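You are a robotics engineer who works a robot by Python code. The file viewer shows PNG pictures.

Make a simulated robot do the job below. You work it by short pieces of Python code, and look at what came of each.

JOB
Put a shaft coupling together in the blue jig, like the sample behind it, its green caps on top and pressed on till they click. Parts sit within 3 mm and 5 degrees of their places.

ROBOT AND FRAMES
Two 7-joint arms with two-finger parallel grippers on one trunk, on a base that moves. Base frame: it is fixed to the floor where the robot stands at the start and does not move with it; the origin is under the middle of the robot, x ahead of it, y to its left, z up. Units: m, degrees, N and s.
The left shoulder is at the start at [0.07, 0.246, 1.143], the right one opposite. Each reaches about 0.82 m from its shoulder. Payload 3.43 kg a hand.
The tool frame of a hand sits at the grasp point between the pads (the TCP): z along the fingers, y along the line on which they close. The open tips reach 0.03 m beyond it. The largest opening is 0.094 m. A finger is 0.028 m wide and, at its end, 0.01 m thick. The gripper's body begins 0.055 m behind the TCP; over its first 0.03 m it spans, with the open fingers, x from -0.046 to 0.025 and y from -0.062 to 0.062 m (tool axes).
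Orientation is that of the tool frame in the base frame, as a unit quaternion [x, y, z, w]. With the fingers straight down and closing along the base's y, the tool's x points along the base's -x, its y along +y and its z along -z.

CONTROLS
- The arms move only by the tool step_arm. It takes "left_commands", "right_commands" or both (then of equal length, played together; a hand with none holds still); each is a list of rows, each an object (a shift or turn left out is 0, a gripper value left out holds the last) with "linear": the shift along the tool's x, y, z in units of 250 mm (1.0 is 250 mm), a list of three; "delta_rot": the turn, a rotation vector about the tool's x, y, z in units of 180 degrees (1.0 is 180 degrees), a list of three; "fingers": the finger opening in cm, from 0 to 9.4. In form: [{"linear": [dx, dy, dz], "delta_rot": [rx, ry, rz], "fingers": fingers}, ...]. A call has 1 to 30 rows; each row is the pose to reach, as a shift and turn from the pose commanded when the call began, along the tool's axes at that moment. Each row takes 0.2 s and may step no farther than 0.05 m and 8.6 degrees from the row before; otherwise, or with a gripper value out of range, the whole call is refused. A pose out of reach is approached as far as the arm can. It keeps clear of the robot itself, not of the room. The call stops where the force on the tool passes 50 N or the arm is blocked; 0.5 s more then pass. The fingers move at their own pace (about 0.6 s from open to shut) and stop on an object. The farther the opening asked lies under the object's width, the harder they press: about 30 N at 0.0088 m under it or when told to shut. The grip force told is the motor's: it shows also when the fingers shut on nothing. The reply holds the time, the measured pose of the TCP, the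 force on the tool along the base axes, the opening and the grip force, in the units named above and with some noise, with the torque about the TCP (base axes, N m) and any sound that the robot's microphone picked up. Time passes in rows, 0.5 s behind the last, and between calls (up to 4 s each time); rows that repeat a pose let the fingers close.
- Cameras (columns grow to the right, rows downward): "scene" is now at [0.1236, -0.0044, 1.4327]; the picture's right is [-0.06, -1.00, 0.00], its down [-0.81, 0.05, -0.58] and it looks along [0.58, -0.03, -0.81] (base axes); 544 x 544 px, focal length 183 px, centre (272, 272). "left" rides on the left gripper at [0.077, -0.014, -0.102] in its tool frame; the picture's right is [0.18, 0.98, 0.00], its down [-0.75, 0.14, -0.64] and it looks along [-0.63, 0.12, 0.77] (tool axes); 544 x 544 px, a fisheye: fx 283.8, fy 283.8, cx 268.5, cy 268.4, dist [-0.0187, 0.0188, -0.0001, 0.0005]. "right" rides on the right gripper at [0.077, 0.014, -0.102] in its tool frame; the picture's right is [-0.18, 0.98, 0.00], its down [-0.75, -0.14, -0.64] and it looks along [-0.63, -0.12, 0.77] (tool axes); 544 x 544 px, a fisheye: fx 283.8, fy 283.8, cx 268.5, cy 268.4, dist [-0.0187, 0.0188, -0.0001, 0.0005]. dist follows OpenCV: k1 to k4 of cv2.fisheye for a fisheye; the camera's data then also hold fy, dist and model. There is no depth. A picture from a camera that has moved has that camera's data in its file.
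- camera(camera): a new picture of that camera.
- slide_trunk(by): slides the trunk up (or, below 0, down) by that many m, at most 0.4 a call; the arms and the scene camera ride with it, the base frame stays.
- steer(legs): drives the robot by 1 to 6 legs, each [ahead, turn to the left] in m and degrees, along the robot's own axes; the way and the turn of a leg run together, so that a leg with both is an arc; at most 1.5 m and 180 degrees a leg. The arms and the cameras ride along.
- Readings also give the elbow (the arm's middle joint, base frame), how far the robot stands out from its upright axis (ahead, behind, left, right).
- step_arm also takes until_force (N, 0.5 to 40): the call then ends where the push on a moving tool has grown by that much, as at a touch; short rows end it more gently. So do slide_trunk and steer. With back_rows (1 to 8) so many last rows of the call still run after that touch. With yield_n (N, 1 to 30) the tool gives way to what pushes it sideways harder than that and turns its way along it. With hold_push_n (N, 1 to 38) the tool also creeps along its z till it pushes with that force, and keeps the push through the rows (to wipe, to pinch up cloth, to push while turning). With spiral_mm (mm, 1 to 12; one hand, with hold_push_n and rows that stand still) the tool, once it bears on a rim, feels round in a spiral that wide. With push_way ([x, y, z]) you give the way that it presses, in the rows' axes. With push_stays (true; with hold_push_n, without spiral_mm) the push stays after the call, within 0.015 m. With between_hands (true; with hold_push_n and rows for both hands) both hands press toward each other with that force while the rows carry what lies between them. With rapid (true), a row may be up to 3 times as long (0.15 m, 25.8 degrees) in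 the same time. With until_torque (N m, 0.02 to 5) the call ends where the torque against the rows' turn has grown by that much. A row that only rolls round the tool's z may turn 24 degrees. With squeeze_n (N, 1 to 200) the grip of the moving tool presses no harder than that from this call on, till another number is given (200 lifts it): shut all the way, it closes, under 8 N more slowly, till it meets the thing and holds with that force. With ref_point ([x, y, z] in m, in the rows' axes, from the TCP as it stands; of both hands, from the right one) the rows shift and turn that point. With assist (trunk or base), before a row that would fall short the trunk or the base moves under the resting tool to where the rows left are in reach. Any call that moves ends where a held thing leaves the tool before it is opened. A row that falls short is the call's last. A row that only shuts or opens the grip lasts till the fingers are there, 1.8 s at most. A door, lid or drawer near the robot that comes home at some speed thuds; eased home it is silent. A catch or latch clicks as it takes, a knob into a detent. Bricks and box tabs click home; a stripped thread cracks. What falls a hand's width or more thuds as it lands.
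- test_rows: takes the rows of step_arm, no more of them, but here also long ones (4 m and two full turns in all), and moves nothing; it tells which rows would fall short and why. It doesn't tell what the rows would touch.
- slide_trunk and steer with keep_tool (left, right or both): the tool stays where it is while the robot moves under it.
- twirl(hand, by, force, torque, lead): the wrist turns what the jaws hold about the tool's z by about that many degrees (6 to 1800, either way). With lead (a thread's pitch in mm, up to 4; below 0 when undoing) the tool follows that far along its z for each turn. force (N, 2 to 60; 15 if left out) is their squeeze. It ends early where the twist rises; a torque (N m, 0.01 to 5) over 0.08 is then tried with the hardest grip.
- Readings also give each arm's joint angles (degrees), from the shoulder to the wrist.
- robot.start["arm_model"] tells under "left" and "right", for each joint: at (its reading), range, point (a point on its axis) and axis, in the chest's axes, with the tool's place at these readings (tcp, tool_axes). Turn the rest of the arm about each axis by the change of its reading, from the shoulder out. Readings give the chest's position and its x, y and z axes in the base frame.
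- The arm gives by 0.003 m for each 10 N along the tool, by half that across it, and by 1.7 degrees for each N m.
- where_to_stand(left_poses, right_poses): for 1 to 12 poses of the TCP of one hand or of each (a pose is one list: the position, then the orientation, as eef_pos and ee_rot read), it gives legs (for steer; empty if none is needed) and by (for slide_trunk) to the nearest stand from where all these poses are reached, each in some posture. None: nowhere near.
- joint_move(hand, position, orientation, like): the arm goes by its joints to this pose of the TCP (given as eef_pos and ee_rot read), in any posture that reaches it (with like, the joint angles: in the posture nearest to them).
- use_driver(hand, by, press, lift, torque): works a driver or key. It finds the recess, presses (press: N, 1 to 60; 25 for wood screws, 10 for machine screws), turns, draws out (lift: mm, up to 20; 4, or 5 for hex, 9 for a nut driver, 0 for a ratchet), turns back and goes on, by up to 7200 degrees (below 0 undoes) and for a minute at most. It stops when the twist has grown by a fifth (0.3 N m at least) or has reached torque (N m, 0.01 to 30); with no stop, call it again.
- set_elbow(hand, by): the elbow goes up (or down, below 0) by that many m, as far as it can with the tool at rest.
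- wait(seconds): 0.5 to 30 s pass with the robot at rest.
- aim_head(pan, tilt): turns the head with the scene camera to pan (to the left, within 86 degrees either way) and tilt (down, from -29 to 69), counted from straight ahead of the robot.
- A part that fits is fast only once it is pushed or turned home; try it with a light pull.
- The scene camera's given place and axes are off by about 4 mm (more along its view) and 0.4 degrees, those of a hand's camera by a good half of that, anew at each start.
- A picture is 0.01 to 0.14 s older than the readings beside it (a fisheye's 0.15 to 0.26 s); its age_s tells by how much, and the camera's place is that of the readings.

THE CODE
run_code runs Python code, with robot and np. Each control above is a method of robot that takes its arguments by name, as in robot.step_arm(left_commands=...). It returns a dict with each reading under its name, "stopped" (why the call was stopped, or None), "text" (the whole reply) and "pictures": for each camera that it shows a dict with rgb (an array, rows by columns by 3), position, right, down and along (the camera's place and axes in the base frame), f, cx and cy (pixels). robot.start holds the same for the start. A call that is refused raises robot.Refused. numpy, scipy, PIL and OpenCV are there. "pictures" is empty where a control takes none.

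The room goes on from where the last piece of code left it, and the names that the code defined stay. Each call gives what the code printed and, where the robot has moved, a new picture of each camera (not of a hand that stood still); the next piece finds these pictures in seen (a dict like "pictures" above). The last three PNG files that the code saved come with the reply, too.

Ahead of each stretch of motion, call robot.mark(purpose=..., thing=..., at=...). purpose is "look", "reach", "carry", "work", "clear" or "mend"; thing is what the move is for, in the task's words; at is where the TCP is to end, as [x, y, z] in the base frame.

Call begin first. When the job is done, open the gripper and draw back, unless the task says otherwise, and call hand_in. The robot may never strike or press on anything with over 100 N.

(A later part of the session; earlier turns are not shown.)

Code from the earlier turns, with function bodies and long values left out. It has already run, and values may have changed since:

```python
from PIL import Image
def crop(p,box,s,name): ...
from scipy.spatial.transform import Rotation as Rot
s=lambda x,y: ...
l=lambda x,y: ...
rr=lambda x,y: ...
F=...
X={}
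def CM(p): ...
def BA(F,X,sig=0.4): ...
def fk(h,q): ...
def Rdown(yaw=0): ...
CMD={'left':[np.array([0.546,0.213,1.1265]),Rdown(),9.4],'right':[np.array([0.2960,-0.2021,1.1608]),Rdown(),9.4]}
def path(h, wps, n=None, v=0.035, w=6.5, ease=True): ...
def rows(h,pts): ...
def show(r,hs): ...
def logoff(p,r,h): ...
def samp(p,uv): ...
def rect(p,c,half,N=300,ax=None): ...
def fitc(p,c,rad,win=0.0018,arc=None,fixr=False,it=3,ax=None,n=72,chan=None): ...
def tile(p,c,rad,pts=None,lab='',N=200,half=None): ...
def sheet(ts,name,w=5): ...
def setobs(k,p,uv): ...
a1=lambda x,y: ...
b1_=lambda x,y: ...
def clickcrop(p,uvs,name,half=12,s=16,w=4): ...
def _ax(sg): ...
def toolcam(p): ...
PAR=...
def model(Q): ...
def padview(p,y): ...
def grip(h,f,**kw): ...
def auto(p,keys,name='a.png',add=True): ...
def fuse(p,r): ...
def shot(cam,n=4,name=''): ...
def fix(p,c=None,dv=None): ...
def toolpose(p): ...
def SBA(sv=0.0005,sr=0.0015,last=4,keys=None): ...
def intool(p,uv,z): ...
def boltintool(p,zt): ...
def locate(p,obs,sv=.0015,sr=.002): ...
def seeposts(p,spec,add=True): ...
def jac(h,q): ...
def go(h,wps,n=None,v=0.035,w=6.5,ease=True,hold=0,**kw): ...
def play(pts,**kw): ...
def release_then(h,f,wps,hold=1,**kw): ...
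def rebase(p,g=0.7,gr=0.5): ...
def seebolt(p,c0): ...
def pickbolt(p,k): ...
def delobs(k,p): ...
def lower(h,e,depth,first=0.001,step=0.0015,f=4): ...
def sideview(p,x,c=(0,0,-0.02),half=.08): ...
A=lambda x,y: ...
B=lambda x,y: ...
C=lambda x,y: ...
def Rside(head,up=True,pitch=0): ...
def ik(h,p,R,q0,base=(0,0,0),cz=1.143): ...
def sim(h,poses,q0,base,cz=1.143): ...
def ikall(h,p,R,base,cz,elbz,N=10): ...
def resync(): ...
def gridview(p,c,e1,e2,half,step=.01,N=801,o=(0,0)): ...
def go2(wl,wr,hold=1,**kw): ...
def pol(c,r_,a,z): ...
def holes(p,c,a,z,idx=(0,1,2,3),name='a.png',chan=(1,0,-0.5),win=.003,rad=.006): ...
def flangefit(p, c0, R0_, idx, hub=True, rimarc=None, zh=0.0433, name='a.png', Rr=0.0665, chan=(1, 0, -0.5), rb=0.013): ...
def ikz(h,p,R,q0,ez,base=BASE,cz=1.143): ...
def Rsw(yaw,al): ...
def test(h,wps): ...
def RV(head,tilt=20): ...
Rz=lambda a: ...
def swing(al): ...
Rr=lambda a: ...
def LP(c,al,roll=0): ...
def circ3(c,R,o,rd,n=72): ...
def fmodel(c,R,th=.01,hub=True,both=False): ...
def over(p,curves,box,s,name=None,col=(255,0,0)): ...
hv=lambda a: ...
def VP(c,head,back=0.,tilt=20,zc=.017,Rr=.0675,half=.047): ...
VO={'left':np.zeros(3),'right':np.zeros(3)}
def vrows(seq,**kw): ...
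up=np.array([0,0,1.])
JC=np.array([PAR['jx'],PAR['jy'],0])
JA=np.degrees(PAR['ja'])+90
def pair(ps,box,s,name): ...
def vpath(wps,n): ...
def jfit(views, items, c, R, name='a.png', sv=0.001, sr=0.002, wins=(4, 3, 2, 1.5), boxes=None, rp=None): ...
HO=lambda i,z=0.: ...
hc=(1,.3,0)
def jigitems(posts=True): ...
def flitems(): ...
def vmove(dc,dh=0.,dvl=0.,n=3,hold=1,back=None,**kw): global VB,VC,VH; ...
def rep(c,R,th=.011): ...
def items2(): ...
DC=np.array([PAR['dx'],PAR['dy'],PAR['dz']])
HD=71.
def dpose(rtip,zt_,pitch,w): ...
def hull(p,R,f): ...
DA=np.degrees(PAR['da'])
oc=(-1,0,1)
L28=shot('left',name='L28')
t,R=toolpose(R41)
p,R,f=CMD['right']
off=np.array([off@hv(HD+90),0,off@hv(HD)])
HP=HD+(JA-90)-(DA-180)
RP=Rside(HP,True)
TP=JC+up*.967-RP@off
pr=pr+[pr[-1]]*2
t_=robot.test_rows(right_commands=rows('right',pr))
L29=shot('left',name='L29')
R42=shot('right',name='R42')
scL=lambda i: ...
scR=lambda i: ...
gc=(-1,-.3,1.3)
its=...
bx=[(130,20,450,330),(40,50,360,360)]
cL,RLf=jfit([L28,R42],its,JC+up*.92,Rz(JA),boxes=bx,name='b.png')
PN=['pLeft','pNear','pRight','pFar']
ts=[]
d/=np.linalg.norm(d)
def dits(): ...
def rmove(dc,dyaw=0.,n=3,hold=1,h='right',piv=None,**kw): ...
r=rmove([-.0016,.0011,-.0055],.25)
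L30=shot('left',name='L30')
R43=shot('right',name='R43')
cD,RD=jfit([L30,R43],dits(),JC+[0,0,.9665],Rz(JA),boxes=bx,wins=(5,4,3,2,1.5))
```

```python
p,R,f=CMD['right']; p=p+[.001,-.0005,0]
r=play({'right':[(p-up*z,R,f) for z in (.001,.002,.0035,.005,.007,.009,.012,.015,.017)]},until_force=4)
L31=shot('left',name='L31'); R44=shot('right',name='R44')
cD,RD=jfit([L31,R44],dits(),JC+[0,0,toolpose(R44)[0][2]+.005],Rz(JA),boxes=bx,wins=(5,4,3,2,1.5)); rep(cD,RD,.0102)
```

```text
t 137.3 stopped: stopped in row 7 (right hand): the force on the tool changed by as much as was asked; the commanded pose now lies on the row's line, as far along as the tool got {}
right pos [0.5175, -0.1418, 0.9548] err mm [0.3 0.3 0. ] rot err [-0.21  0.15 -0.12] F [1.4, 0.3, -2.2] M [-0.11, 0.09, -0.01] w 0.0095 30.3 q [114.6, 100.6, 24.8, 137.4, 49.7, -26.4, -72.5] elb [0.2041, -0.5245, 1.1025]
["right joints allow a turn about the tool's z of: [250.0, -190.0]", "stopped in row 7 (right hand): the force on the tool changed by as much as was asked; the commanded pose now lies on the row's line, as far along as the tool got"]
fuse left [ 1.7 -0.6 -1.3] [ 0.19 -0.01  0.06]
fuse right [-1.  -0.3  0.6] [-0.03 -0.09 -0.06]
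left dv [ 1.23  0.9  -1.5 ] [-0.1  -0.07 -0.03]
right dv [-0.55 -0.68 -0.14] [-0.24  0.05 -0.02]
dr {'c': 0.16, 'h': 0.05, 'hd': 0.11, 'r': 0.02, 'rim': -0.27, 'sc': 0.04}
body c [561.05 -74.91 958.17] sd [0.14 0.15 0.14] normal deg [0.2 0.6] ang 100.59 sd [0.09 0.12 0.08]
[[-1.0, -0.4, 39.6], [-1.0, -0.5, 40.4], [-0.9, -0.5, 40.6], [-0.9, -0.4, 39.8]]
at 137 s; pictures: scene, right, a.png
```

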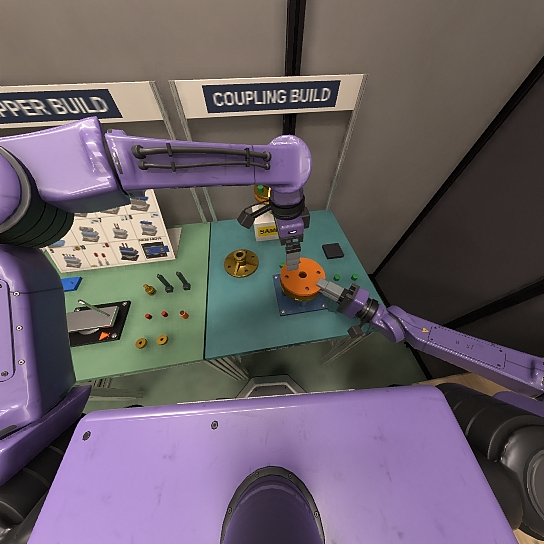

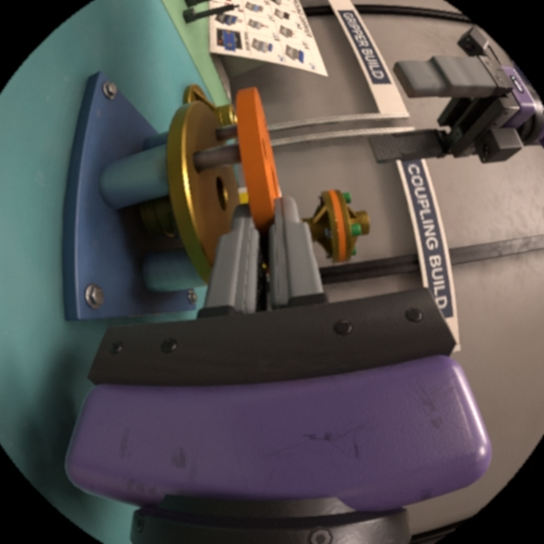

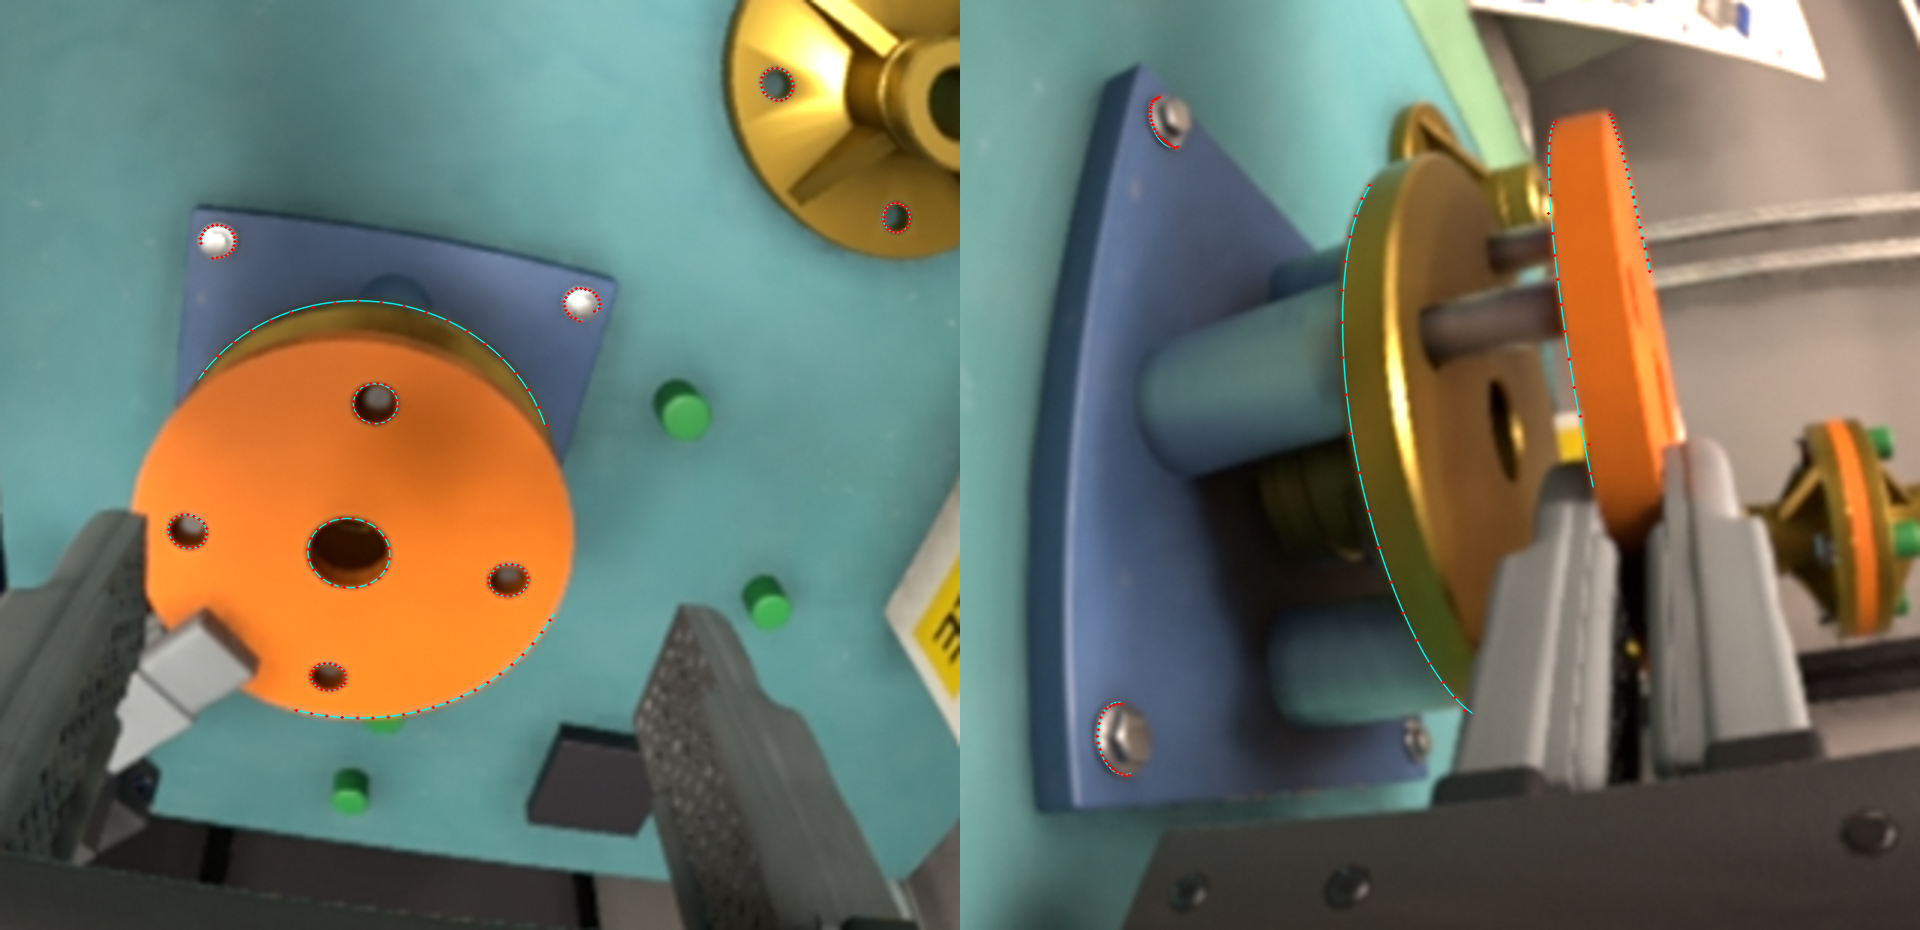

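```python
r=rmove([.0006,0,-.0155],n=6,hold=0,until_force=9)
L32=shot('left',name='L32'); R45=shot('right',name='R45')
crop(R45,(130,50,380,330),4,'b.png'); crop(L32,(130,90,400,330),4,'c.png')
```

```text
t 139.0 stopped: None {}
right pos [0.519, -0.1427, 0.9412] err mm [ 1.2 -0.6  1.9] rot err [-0.26 -0.01 -0.12] F [-0.3, 0.6, -1.2] M [-0.09, 0.08, 0.06] w 0.0095 30.2 q [119.4, 97.4, 17.3, 135.2, 55.6, -30.1, -77.2] elb [0.223, -0.5201, 1.1005]
["right joints allow a turn about the tool's z of: [250.0, -190.0]"]
fuse left [ 1.7 -0.6 -1.3] [0.18 0.   0.06]
fuse right [-0.2 -0.2  1.6] [-0.12 -0.13 -0.15]
at 139 s; pictures: scene, right, b.png, c.png
```

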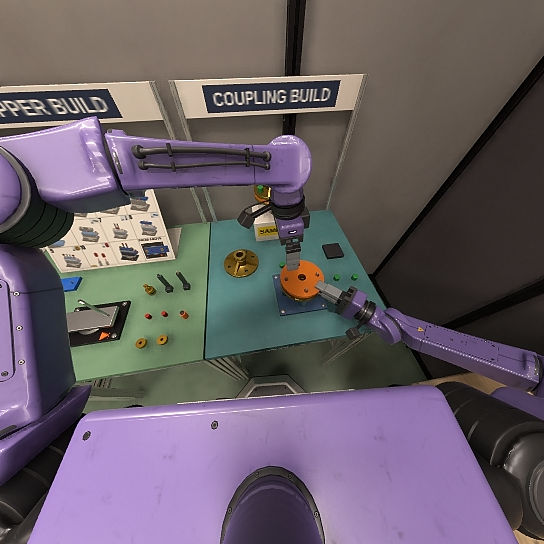

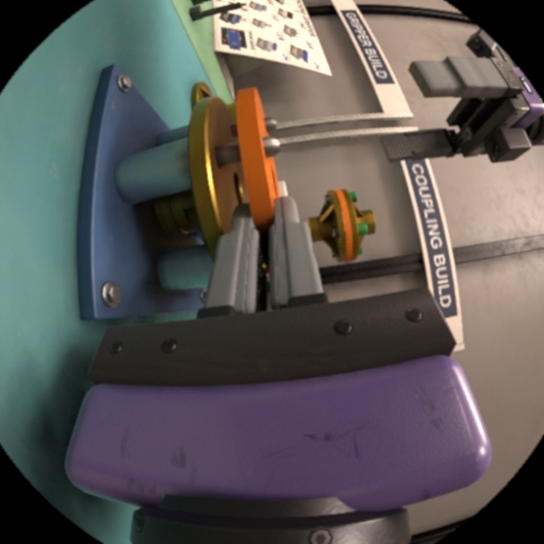

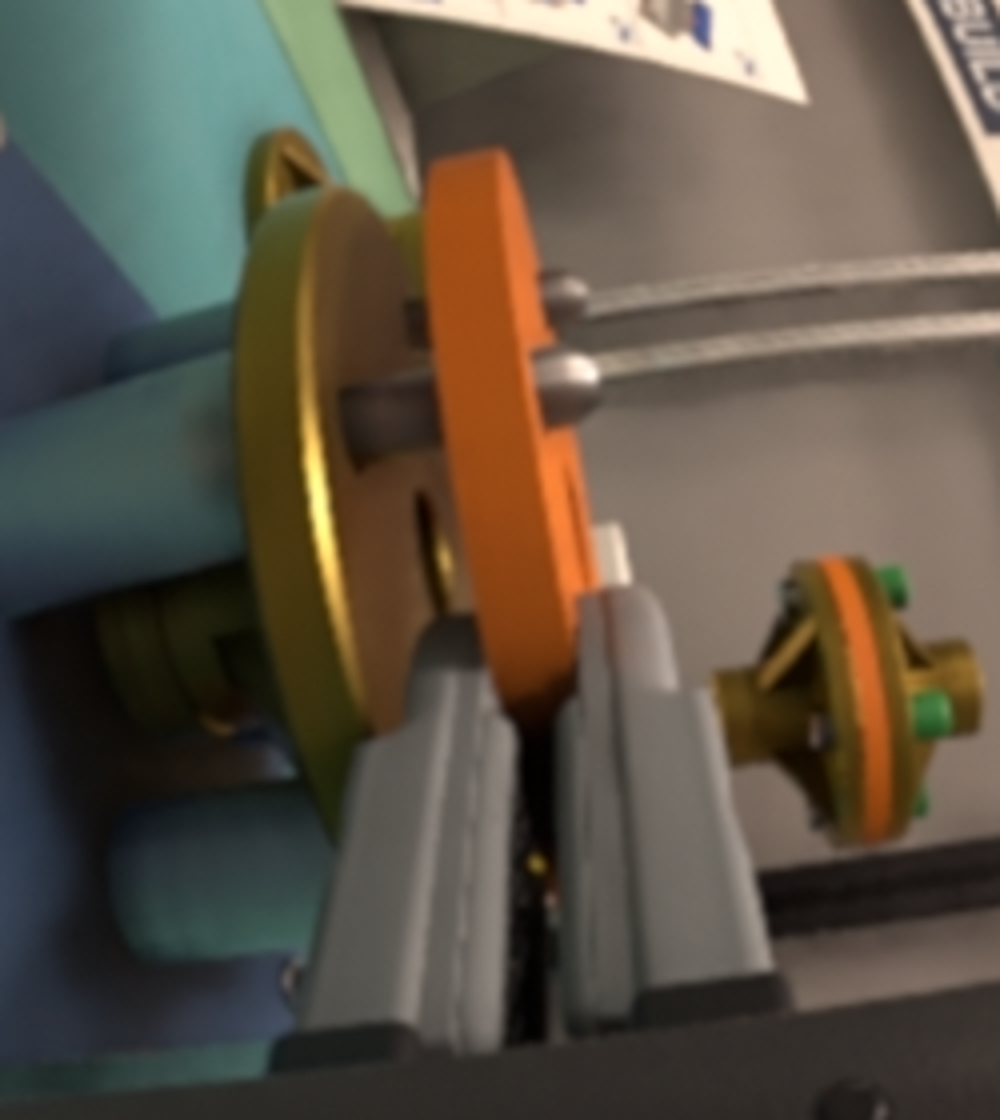

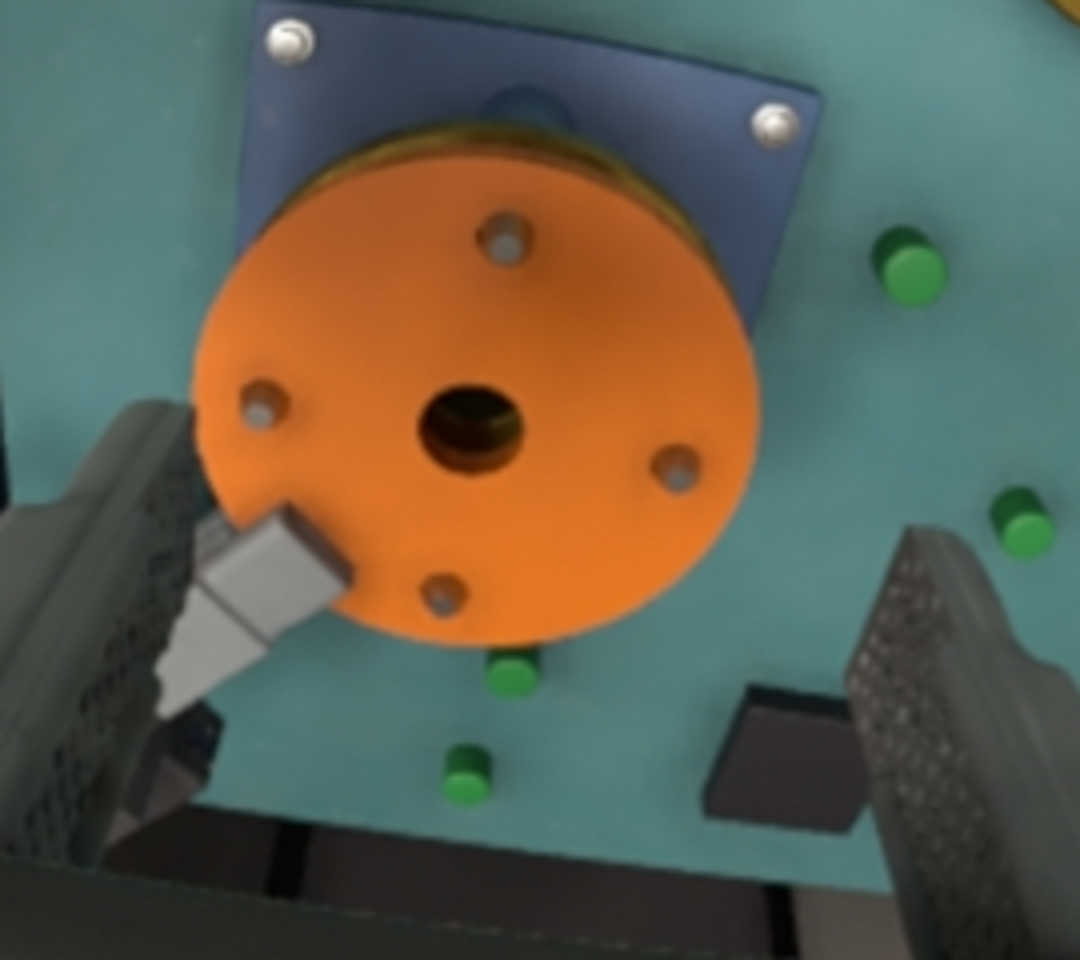

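```python
p,R,f=CMD['right']
robot.mark(purpose='clear',thing='orange disc',at=[float(x) for x in p-R[:,2]*.04])
r=play({'right':[(p,R,1.6)]+[(p-R[:,2]*d,R,1.6) for d in (.003,.007,.011,.015,.02,.027,.035,.04)]})
L33=shot('left',name='L33'); R46=shot('right',name='R46')
crop(R46,(60,40,330,310),4,'b.png')
its=scL(0)+scR(1)+[(1,0,cL-up*.0095,.0677,(-55,45),'rim',gc),(0,1,[0,0,0],.0123,(-180,171),'c',(1,0,0)),(0,1,[0,0,0],.068,(100,260),'r',oc),(1,1,[0,0,-.0102],.068,(-65,40),'r',(-1,0,0)),(1,1,[0,0,0],.068,(150,260),'r',oc)]
cD,RD=jfit([L33,R46],its,JC+[0,0,.9305],Rz(JA),boxes=bx,wins=(5,4,3,2,1.5))
```

```text
t 141.6 stopped: None {}
right pos [0.495, -0.1774, 0.9396] err mm [-0.6 -2.   0.3] rot err [-0.21  0.15 -0.12] F [0.8, -0.4, 1.2] M [0.0, 0.01, 0.02] w 0.0164 0.1 q [100.0, 107.7, 35.8, 136.3, 35.3, -33.4, -58.5] elb [0.165, -0.5212, 1.1065]
["right joints allow a turn about the tool's z of: [240.0, -180.0]"]
fuse left [ 1.8 -0.6 -1.4] [ 0.18 -0.    0.06]
fuse right [-0.5 -0.4  0.6] [-0.03 -0.03 -0.12]
left dv [ 1.06  0.3  -1.19] [ 0.01 -0.07  0.02]
right dv [-0.5   1.19  0.98] [-0.09 -0.02  0.03]
dr {'c': 0.11, 'h': 0.06, 'r': -0.03, 'rim': 0.27, 'sc': -0.01}
body c [561.26 -75.19 930.24] sd [0.17 0.2  0.16] normal deg [ 0.07 -0.  ] ang 99.28 sd [0.1  0.13 8.14]
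at 142 s; pictures: scene, right, b.png, a.png
```

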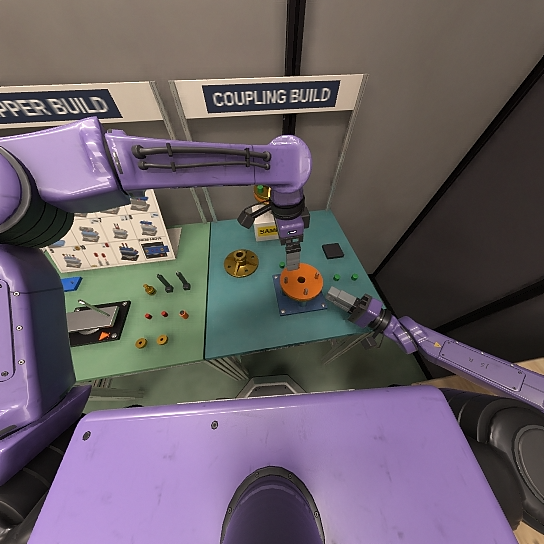

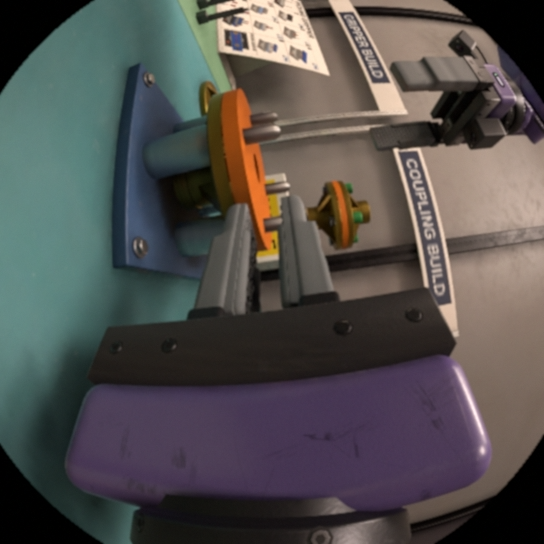

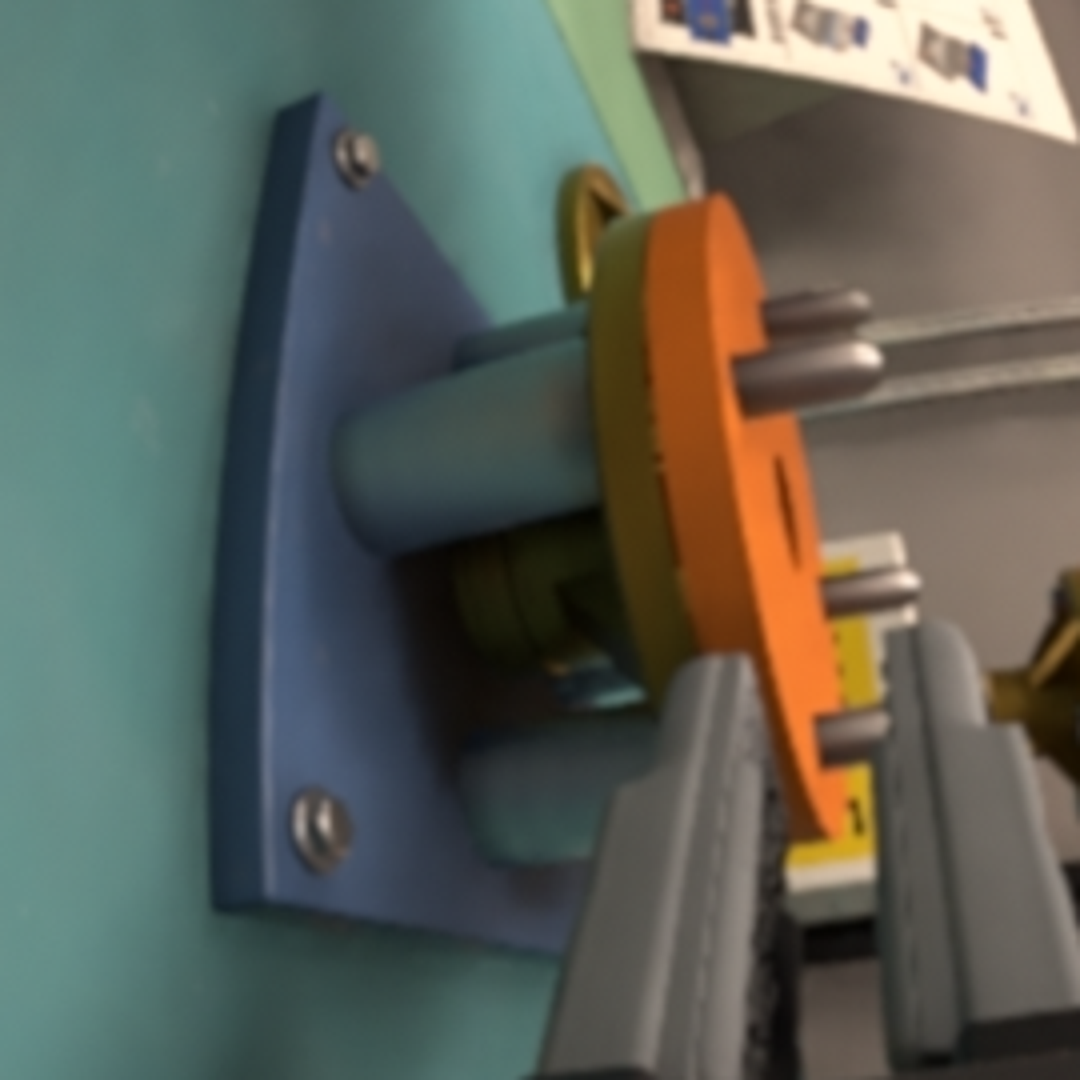

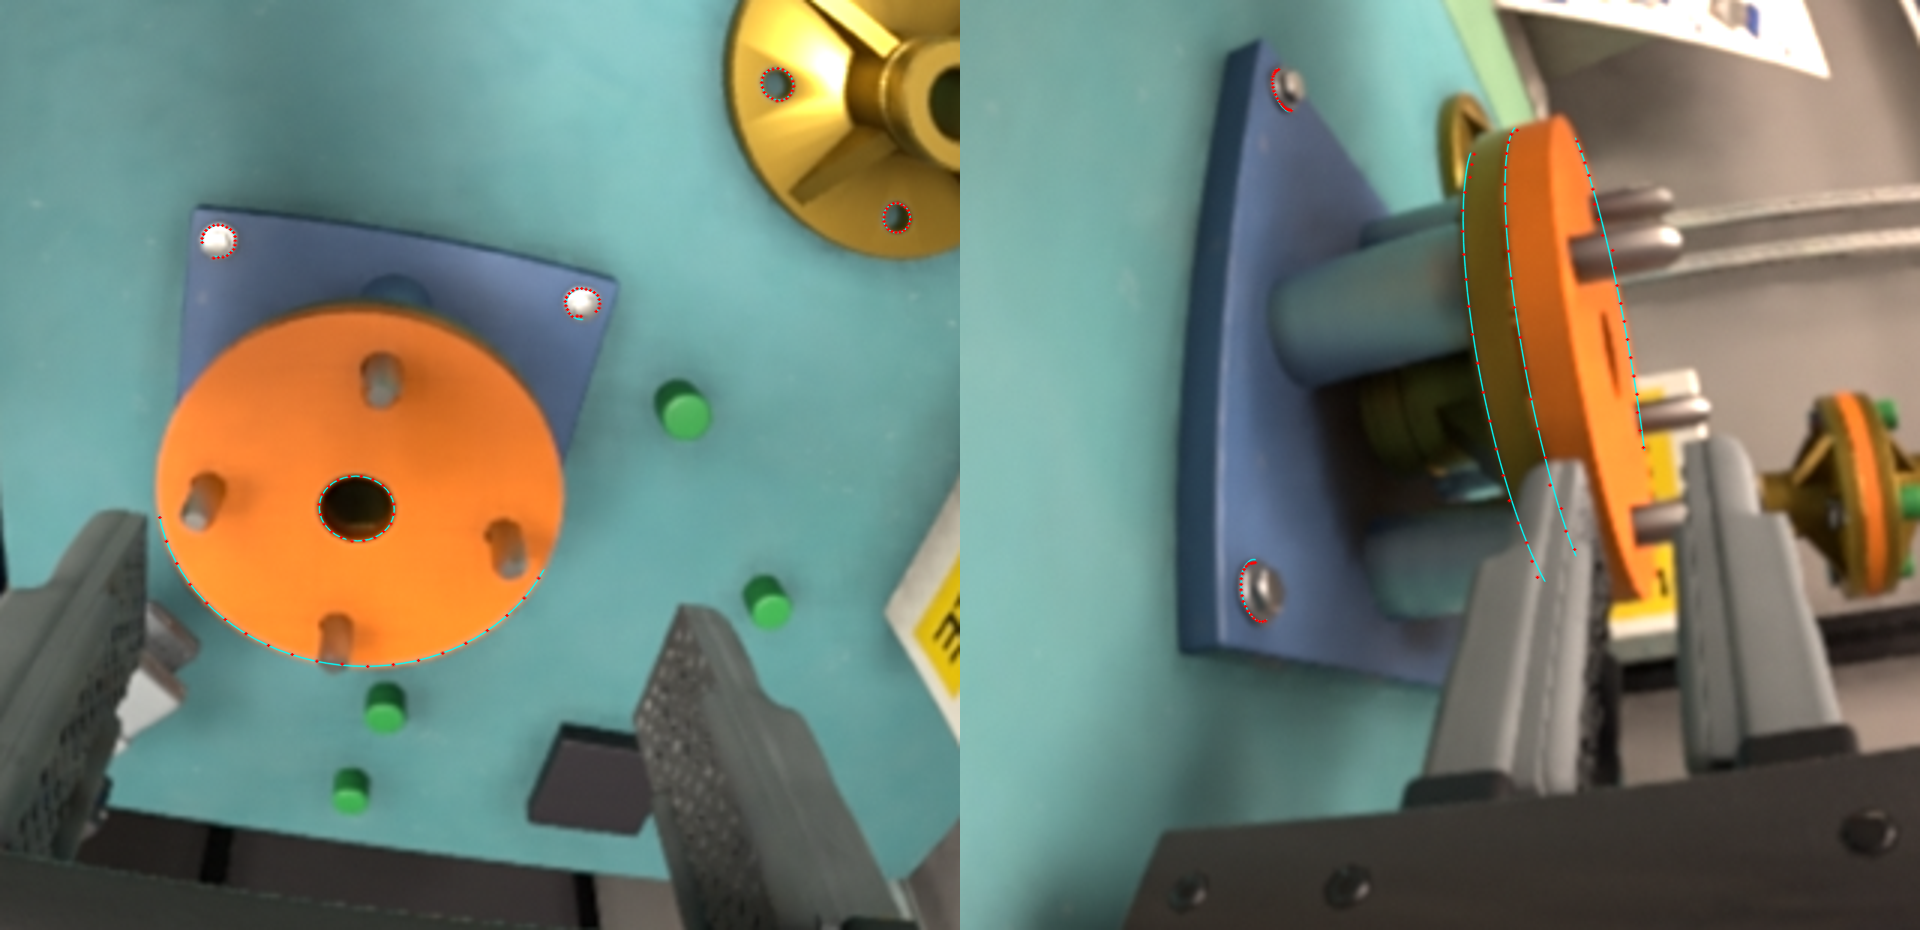

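```python
FC=np.array([PAR['fx'],PAR['fy'],0.8518]); FA=np.degrees(PAR['fa'])-90; H1=108.; VK=dict(tilt=3.5,zc=.0297); VO['left']=np.zeros(3)
def vrows(seq,**kw):
    out={'left':[],'right':[]}
    for c,head,back in seq:
        for h,dh in (('left',0),('right',180)):
            p,R=VP(c,head+dh,back,half=.047,**kw); out[h].append((p+VO[h],R,CMD[h][2]))
    return out
a,Ra=VP(FC+up*.06,H1+180,.008,**VK); b,Rb_=VP(FC+up*.06,H1,.008,**VK)
p,R,f=CMD['right']
pr=path('right',[(p+[.01,0,.05],Rside(62,True,8),3.),([.60,-.08,1.04],RV(268,25),9.4),([.68,.04,1.0],RV(284,6),9.4),(a,Ra,9.4)],n=26); pl=path('left',[([.62,.17,1.06],None,None),(b,Rb_,None)],n=14); pl+=[pl[-1]]*12
pp={'left':pl+[pl[-1]],'right':pr+[pr[-1]]}; ex=vrows([(FC,H1,-.0105),(FC+up*.12,H1,-.0105),(JC+up*.96,88,-.0105)],**VK)
t_=robot.test_rows(left_commands=rows('left',pp['left']+ex['left']),right_commands=rows('right',pp['right']+[(x[0],x[1],9.4) for x in ex['right']])); print(t_['text'])
print([round(hull(*x)[np.linalg.norm(hull(*x)[:,:2]-JC[:2],axis=1)<.09,2].min(initial=2),3) for x in pr])
```

```text
every row is in reach
[np.float64(2.0), np.float64(0.978), np.float64(1.002), np.float64(0.962), np.float64(0.964), np.float64(0.967), np.float64(0.969), np.float64(0.972), np.float64(0.974), np.float64(0.977), np.float64(0.979), np.float64(0.982), np.float64(0.985), np.float64(0.989), np.float64(0.993), np.float64(0.997), np.float64(1.001), np.float64(1.008), np.float64(1.004), np.float64(0.995), np.float64(0.981), np.float64(2.0), np.float64(2.0), np.float64(2.0), np.float64(2.0), np.float64(2.0)]
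at 142 s; pictures: scene
```

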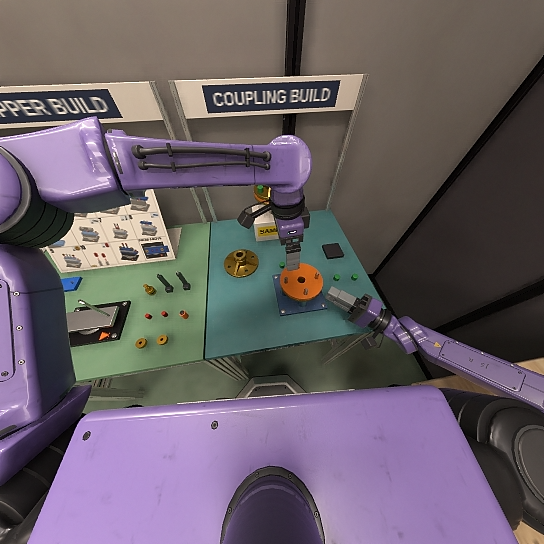

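```python
pr=path('right',[(p+[.012,0,.07],Rside(62,True,10),None),([.60,-.08,1.05],RV(268,25),None),([.68,.04,1.0],RV(284,6),None),(a,Ra,None)],n=26)
pr=[(x[0],x[1],1.6 if i<4 else min(9.4,1.6+1.3*(i-3))) for i,x in enumerate(pr)]
robot.mark(purpose='reach',thing='upper flange',at=[float(x) for x in VP(FC,H1+180,**VK)[0]])
r=play({'left':pl+[pl[-1]]*2,'right':pr+[pr[-1]]*2})
L34=shot('left',name='L34'); R47=shot('right',name='R47')
for p,ks in ((L34,['hF2','hF3','hF1']),(R47,['hF4','hF1','hF3'])):
    auto(p,ks,p['cam']+'.png'); locate(p,{k:[u for q,u in F[k] if q is p][0] for k in ks}); print(toolpose(p)[0]-CMD[p['cam']][0])
```

```text
Traceback (most recent call last):
  File "code79", line 5, in <module>
    r=play({'left':pl+[pl[-1]]*2,'right':pr+[pr[-1]]*2})
  File "code22", line 3, in play
    r=robot.step_arm(**{h+'_commands':rows(h,p) for h,p in pts.items()},**kw)
Refused: row 21 steps farther than a row can; nothing moved
at 142 s; pictures: scene
```

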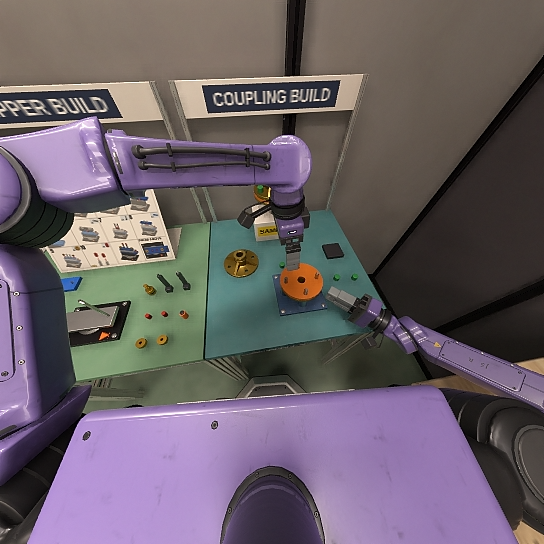

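```python
def chk(h,pts):
    Q=[CMD[h]]+list(pts); return max(np.linalg.norm(Q[i+1][0]-Q[i][0]) for i in range(len(pts))),max(np.degrees(Rot.from_matrix(Q[i][1].T@Q[i+1][1]).magnitude()) for i in range(len(pts)))
p,R,f=CMD['right']
pr=path('right',[(p+[.012,0,.07],Rside(62,True,14),None),([.60,-.08,1.05],RV(262,28),None),([.68,.04,1.0],RV(282,8),None),(a,Ra,None)],n=28,v=.03)
pr=[(x[0],x[1],1.6 if i<4 else min(9.4,1.6+1.3*(i-3))) for i,x in enumerate(pr)]; print(chk('right',pr))
r=play({'left':pl+[pl[-1]]*4,'right':pr+[pr[-1]]*2})
L34=shot('left',name='L34'); R47=shot('right',name='R47')
for p,ks in ((L34,['hF2','hF3','hF1']),(R47,['hF4','hF1','hF3'])):
    auto(p,ks,p['cam']+'.png'); locate(p,{k:[u for q,u in F[k] if q is p][0] for k in ks}); print(toolpose(p)[0]-CMD[p['cam']][0])
```

```text
(np.float64(0.04344190256744479), np.float64(7.8649001612873235))
t 147.6 stopped: None {}
left pos [0.6656, 0.2094, 0.9419] err mm [ 3.1 -1.2  1.3] rot err [-0.09 -0.12 -0.09] F [-0.6, 0.2, 0.4] M [-0.01, 0.01, -0.03] w 0.0939 0.0 q [114.2, 30.3, 54.1, 85.7, -41.6, -79.1, -10.9] elb [0.3997, 0.4037, 1.2329]
right pos [0.708, 0.0729, 0.9421] err mm [ 0.9 -0.7  1.5] rot err [ 0.13  0.38 -0.24] F [0.0, -0.1, 0.1] M [0.01, 0.01, 0.01] w 0.0939 0.0 q [83.0, 2.8, 101.0, 53.3, -62.1, -112.7, -16.3] elb [0.4953, -0.1956, 1.1125]
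["left joints allow a turn about the tool's z of: [180.0, -240.0]", "right joints allow a turn about the tool's z of: [220.0, -160.0]"]
fuse left [ 0.5  0.3 -1.1] [0.09 0.07 0.05]
fuse right [-0.3  0.8  1. ] [-0.08  0.14  0.1 ]
hF2 [ 0.23 -0.67  0.  ]
hF3 [ 0.56 -0.76  0.  ]
hF1 [ 0.07 -0.94  0.  ]
locate dv [-0.06  0.18 -0.75] [0.01 0.01 0.01] res px [-0.  -0.  -0.  -0.   0.1  0. ]
[ 0.0028 -0.0011  0.0011]
hF4 [0.77 0.15 0.  ]
hF1 [1.21 0.18 0.  ]
hF3 [ 0.92 -0.04  0.  ]
locate dv [-0.72 -0.52  0.59] [-0.    0.02  0.04] res px [-0.1  0.   0.1 -0.   0.1  0. ]
[ 0.0003 -0.0016  0.0016]
at 148 s; pictures: scene, right, left, left.png, right.png
```

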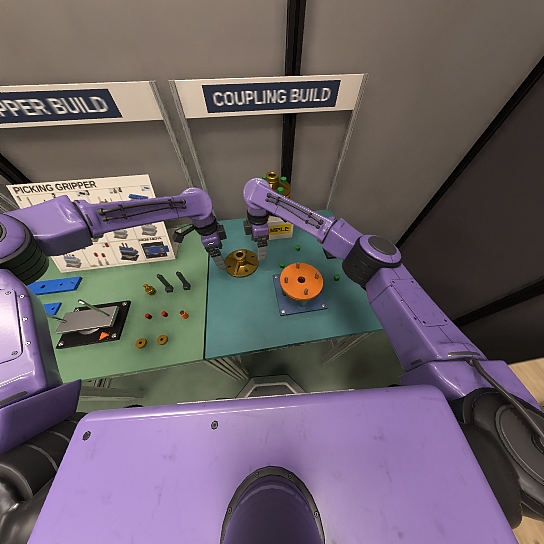

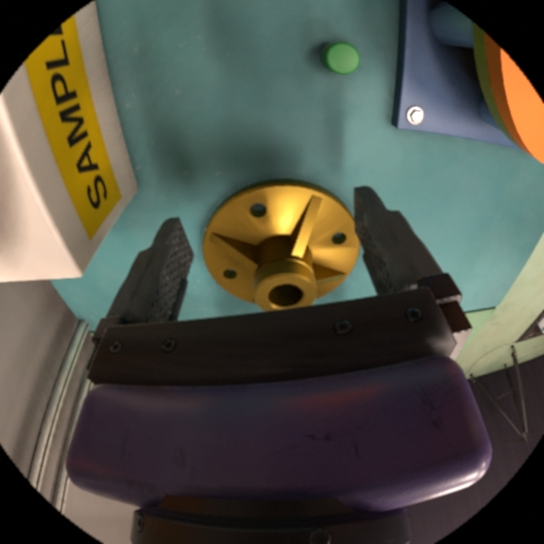

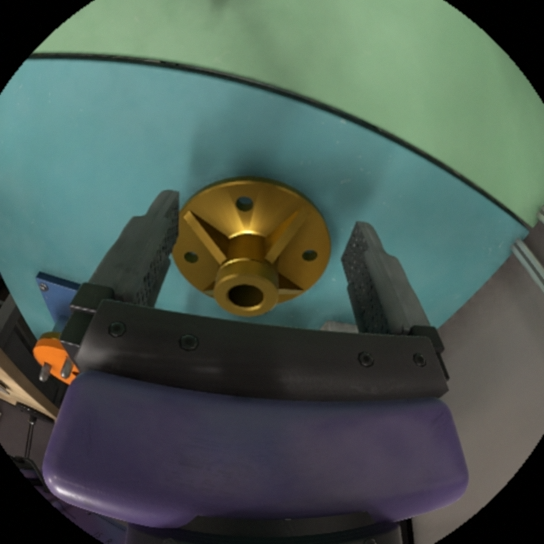

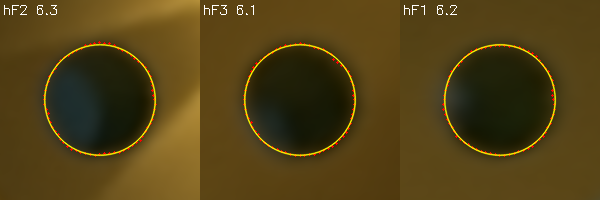

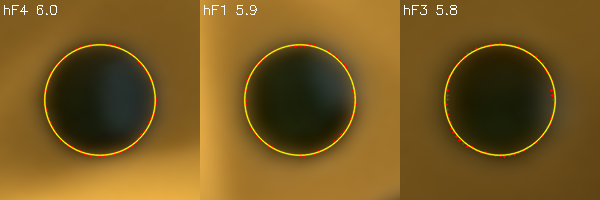

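```python
rebase(L34,.85,.5); rebase(R47,.85,.5); FC[2]=.8523
r=play(vrows([(FC+up*z,H1,b) for z,b in [(.052,.008),(.036,.008),(.019,.007),(.007,.006),(.001,.004),(0,.002),(0,0),(0,-.002),(0,-.005),(0,-.008),(0,-.0095)]],**VK))
L35=shot('left',name='L35'); R48=shot('right',name='R48')
def uits(): return [(0,1,HO(0),.0061,(-180,171),'h',hc),(1,1,HO(2),.0061,(-180,171),'h',hc),(0,1,[0,0,-.0095],.0677,(-30,30),'rim',gc),(1,1,[0,0,-.0095],.0677,(-30,30),'rim',gc)]
Image.fromarray(np.vstack([over(p,fmodel(np.r_[FC[:2],PAR['fz']],Rz(FA),.011),(140,170,400,340),4) for p in (L35,R48)])).save('a.png')
```

```text
t 150.3 stopped: None {}
left pos [0.664, 0.2016, 0.8805] err mm [-4.   7.7 -0.6] rot err [1.48 0.3  0.24] F [-8.9, 25.7, 2.8] M [0.72, 0.13, -0.04] w 0.094 1.5 q [107.5, 26.7, 52.4, 83.0, -47.4, -73.4, -10.7] elb [0.4137, 0.3885, 1.2085]
right pos [0.7054, 0.0822, 0.8813] err mm [ 3.7 -8.   0.2] rot err [-1.84 -0.62  0.55] F [3.1, -24.1, 1.4] M [-0.68, -0.02, 0.44] w 0.0939 1.1 q [77.9, -1.1, 98.6, 48.0, -69.9, -106.0, -21.6] elb [0.4882, -0.1761, 1.086]
["left joints allow a turn about the tool's z of: [170.0, -240.0]", "right joints allow a turn about the tool's z of: [200.0, -150.0]"]
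fuse left [-0.1 -0.  -1.6] [-0.02 -0.03  0.03]
fuse right [-0.3  1.1  0.4] [-0.05 -0.01 -0.08]
at 150 s; pictures: scene, right, left, a.png
```

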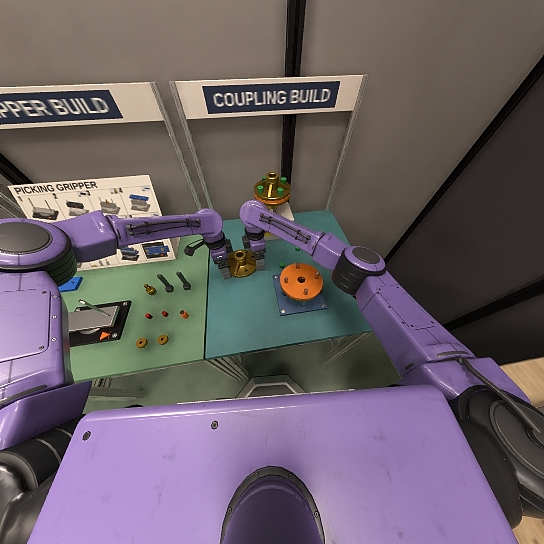

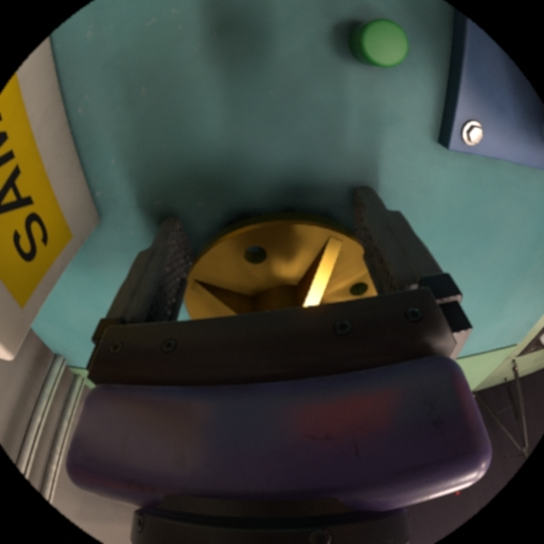

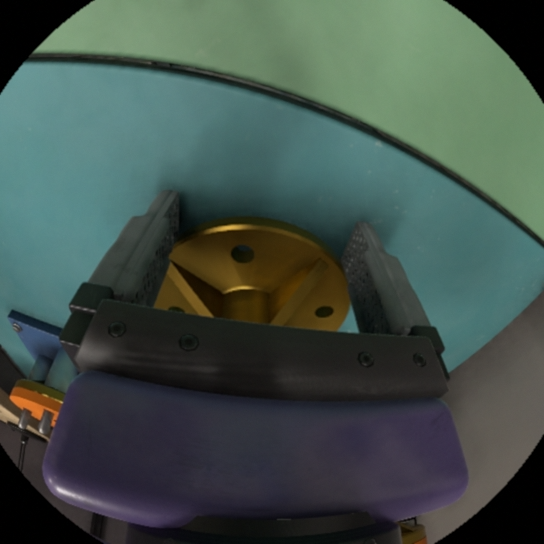

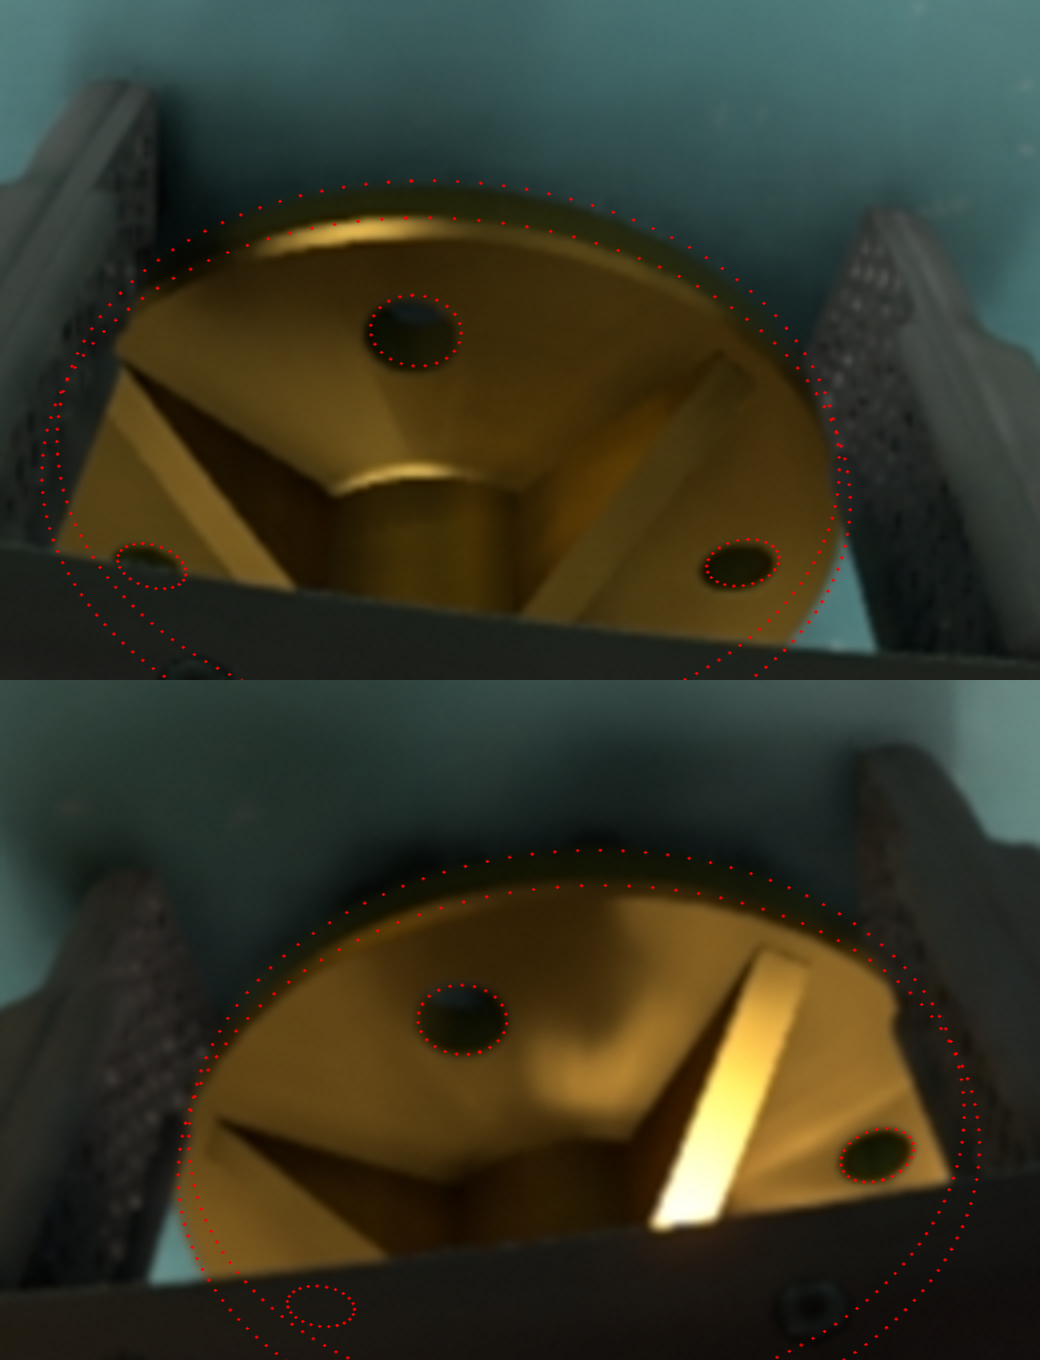

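```python
VH=H1+(JA-FA)
robot.mark(purpose='carry',thing='upper flange',at=[float(x) for x in VP(JC+up*.933,VH+180,**VK)[0]])
r=play(vrows([(FC+up*z,H1,b) for z,b in [(0,-.0115),(.0005,-.013),(.003,-.013),(.007,-.013),(.010,-.013),(.011,-.013),(.011,-.013)]],**VK))
L36=shot('left',name='L36'); R49=shot('right',name='R49')
def uits(): return [(0,1,HO(0),.0061,(-180,171),'h',hc),(0,1,HO(3),.0061,(-180,171),'h',hc),(1,1,HO(2),.0061,(-180,171),'h',hc),(1,1,HO(1),.0061,(-180,171),'h',hc),(0,1,[0,0,-.0095],.0677,(-30,30),'rim',gc),(1,1,[0,0,-.0095],.0677,(-30,30),'rim',gc)]
pair([L35,L36],(130,190,400,335),4,'a.png'); pair([R48,R49],(150,190,420,335),4,'b.png')
```

```text
t 151.8 stopped: None {}
left pos [0.6685, 0.2012, 0.8858] err mm [-0.5 10.6 -6.3] rot err [2.37 0.93 0.07] F [-7.1, 29.8, -8.7] M [0.88, 0.21, -0.17] w 0.0941 1.1 q [108.4, 26.0, 52.1, 82.8, -46.4, -74.6, -10.3] elb [0.4167, 0.3857, 1.2089]
right pos [0.7078, 0.0823, 0.8853] err mm [  7.2 -11.2  -6.8] rot err [-2.73 -0.68  0.56] F [6.4, -30.0, -8.7] M [-0.89, -0.24, 0.46] w 0.094 1.1 q [78.8, -1.4, 97.9, 48.1, -69.0, -107.0, -20.6] elb [0.4883, -0.1705, 1.0914]
["left joints allow a turn about the tool's z of: [170.0, -230.0]", "right joints allow a turn about the tool's z of: [200.0, -150.0]"]
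fuse left [ 2.4 -0.8  0.9] [-0.04  0.04  0.1 ]
fuse right [0.4 0.3 0.9] [-0.   -0.   -0.04]
at 152 s; pictures: scene, right, left, a.png, b.png
```

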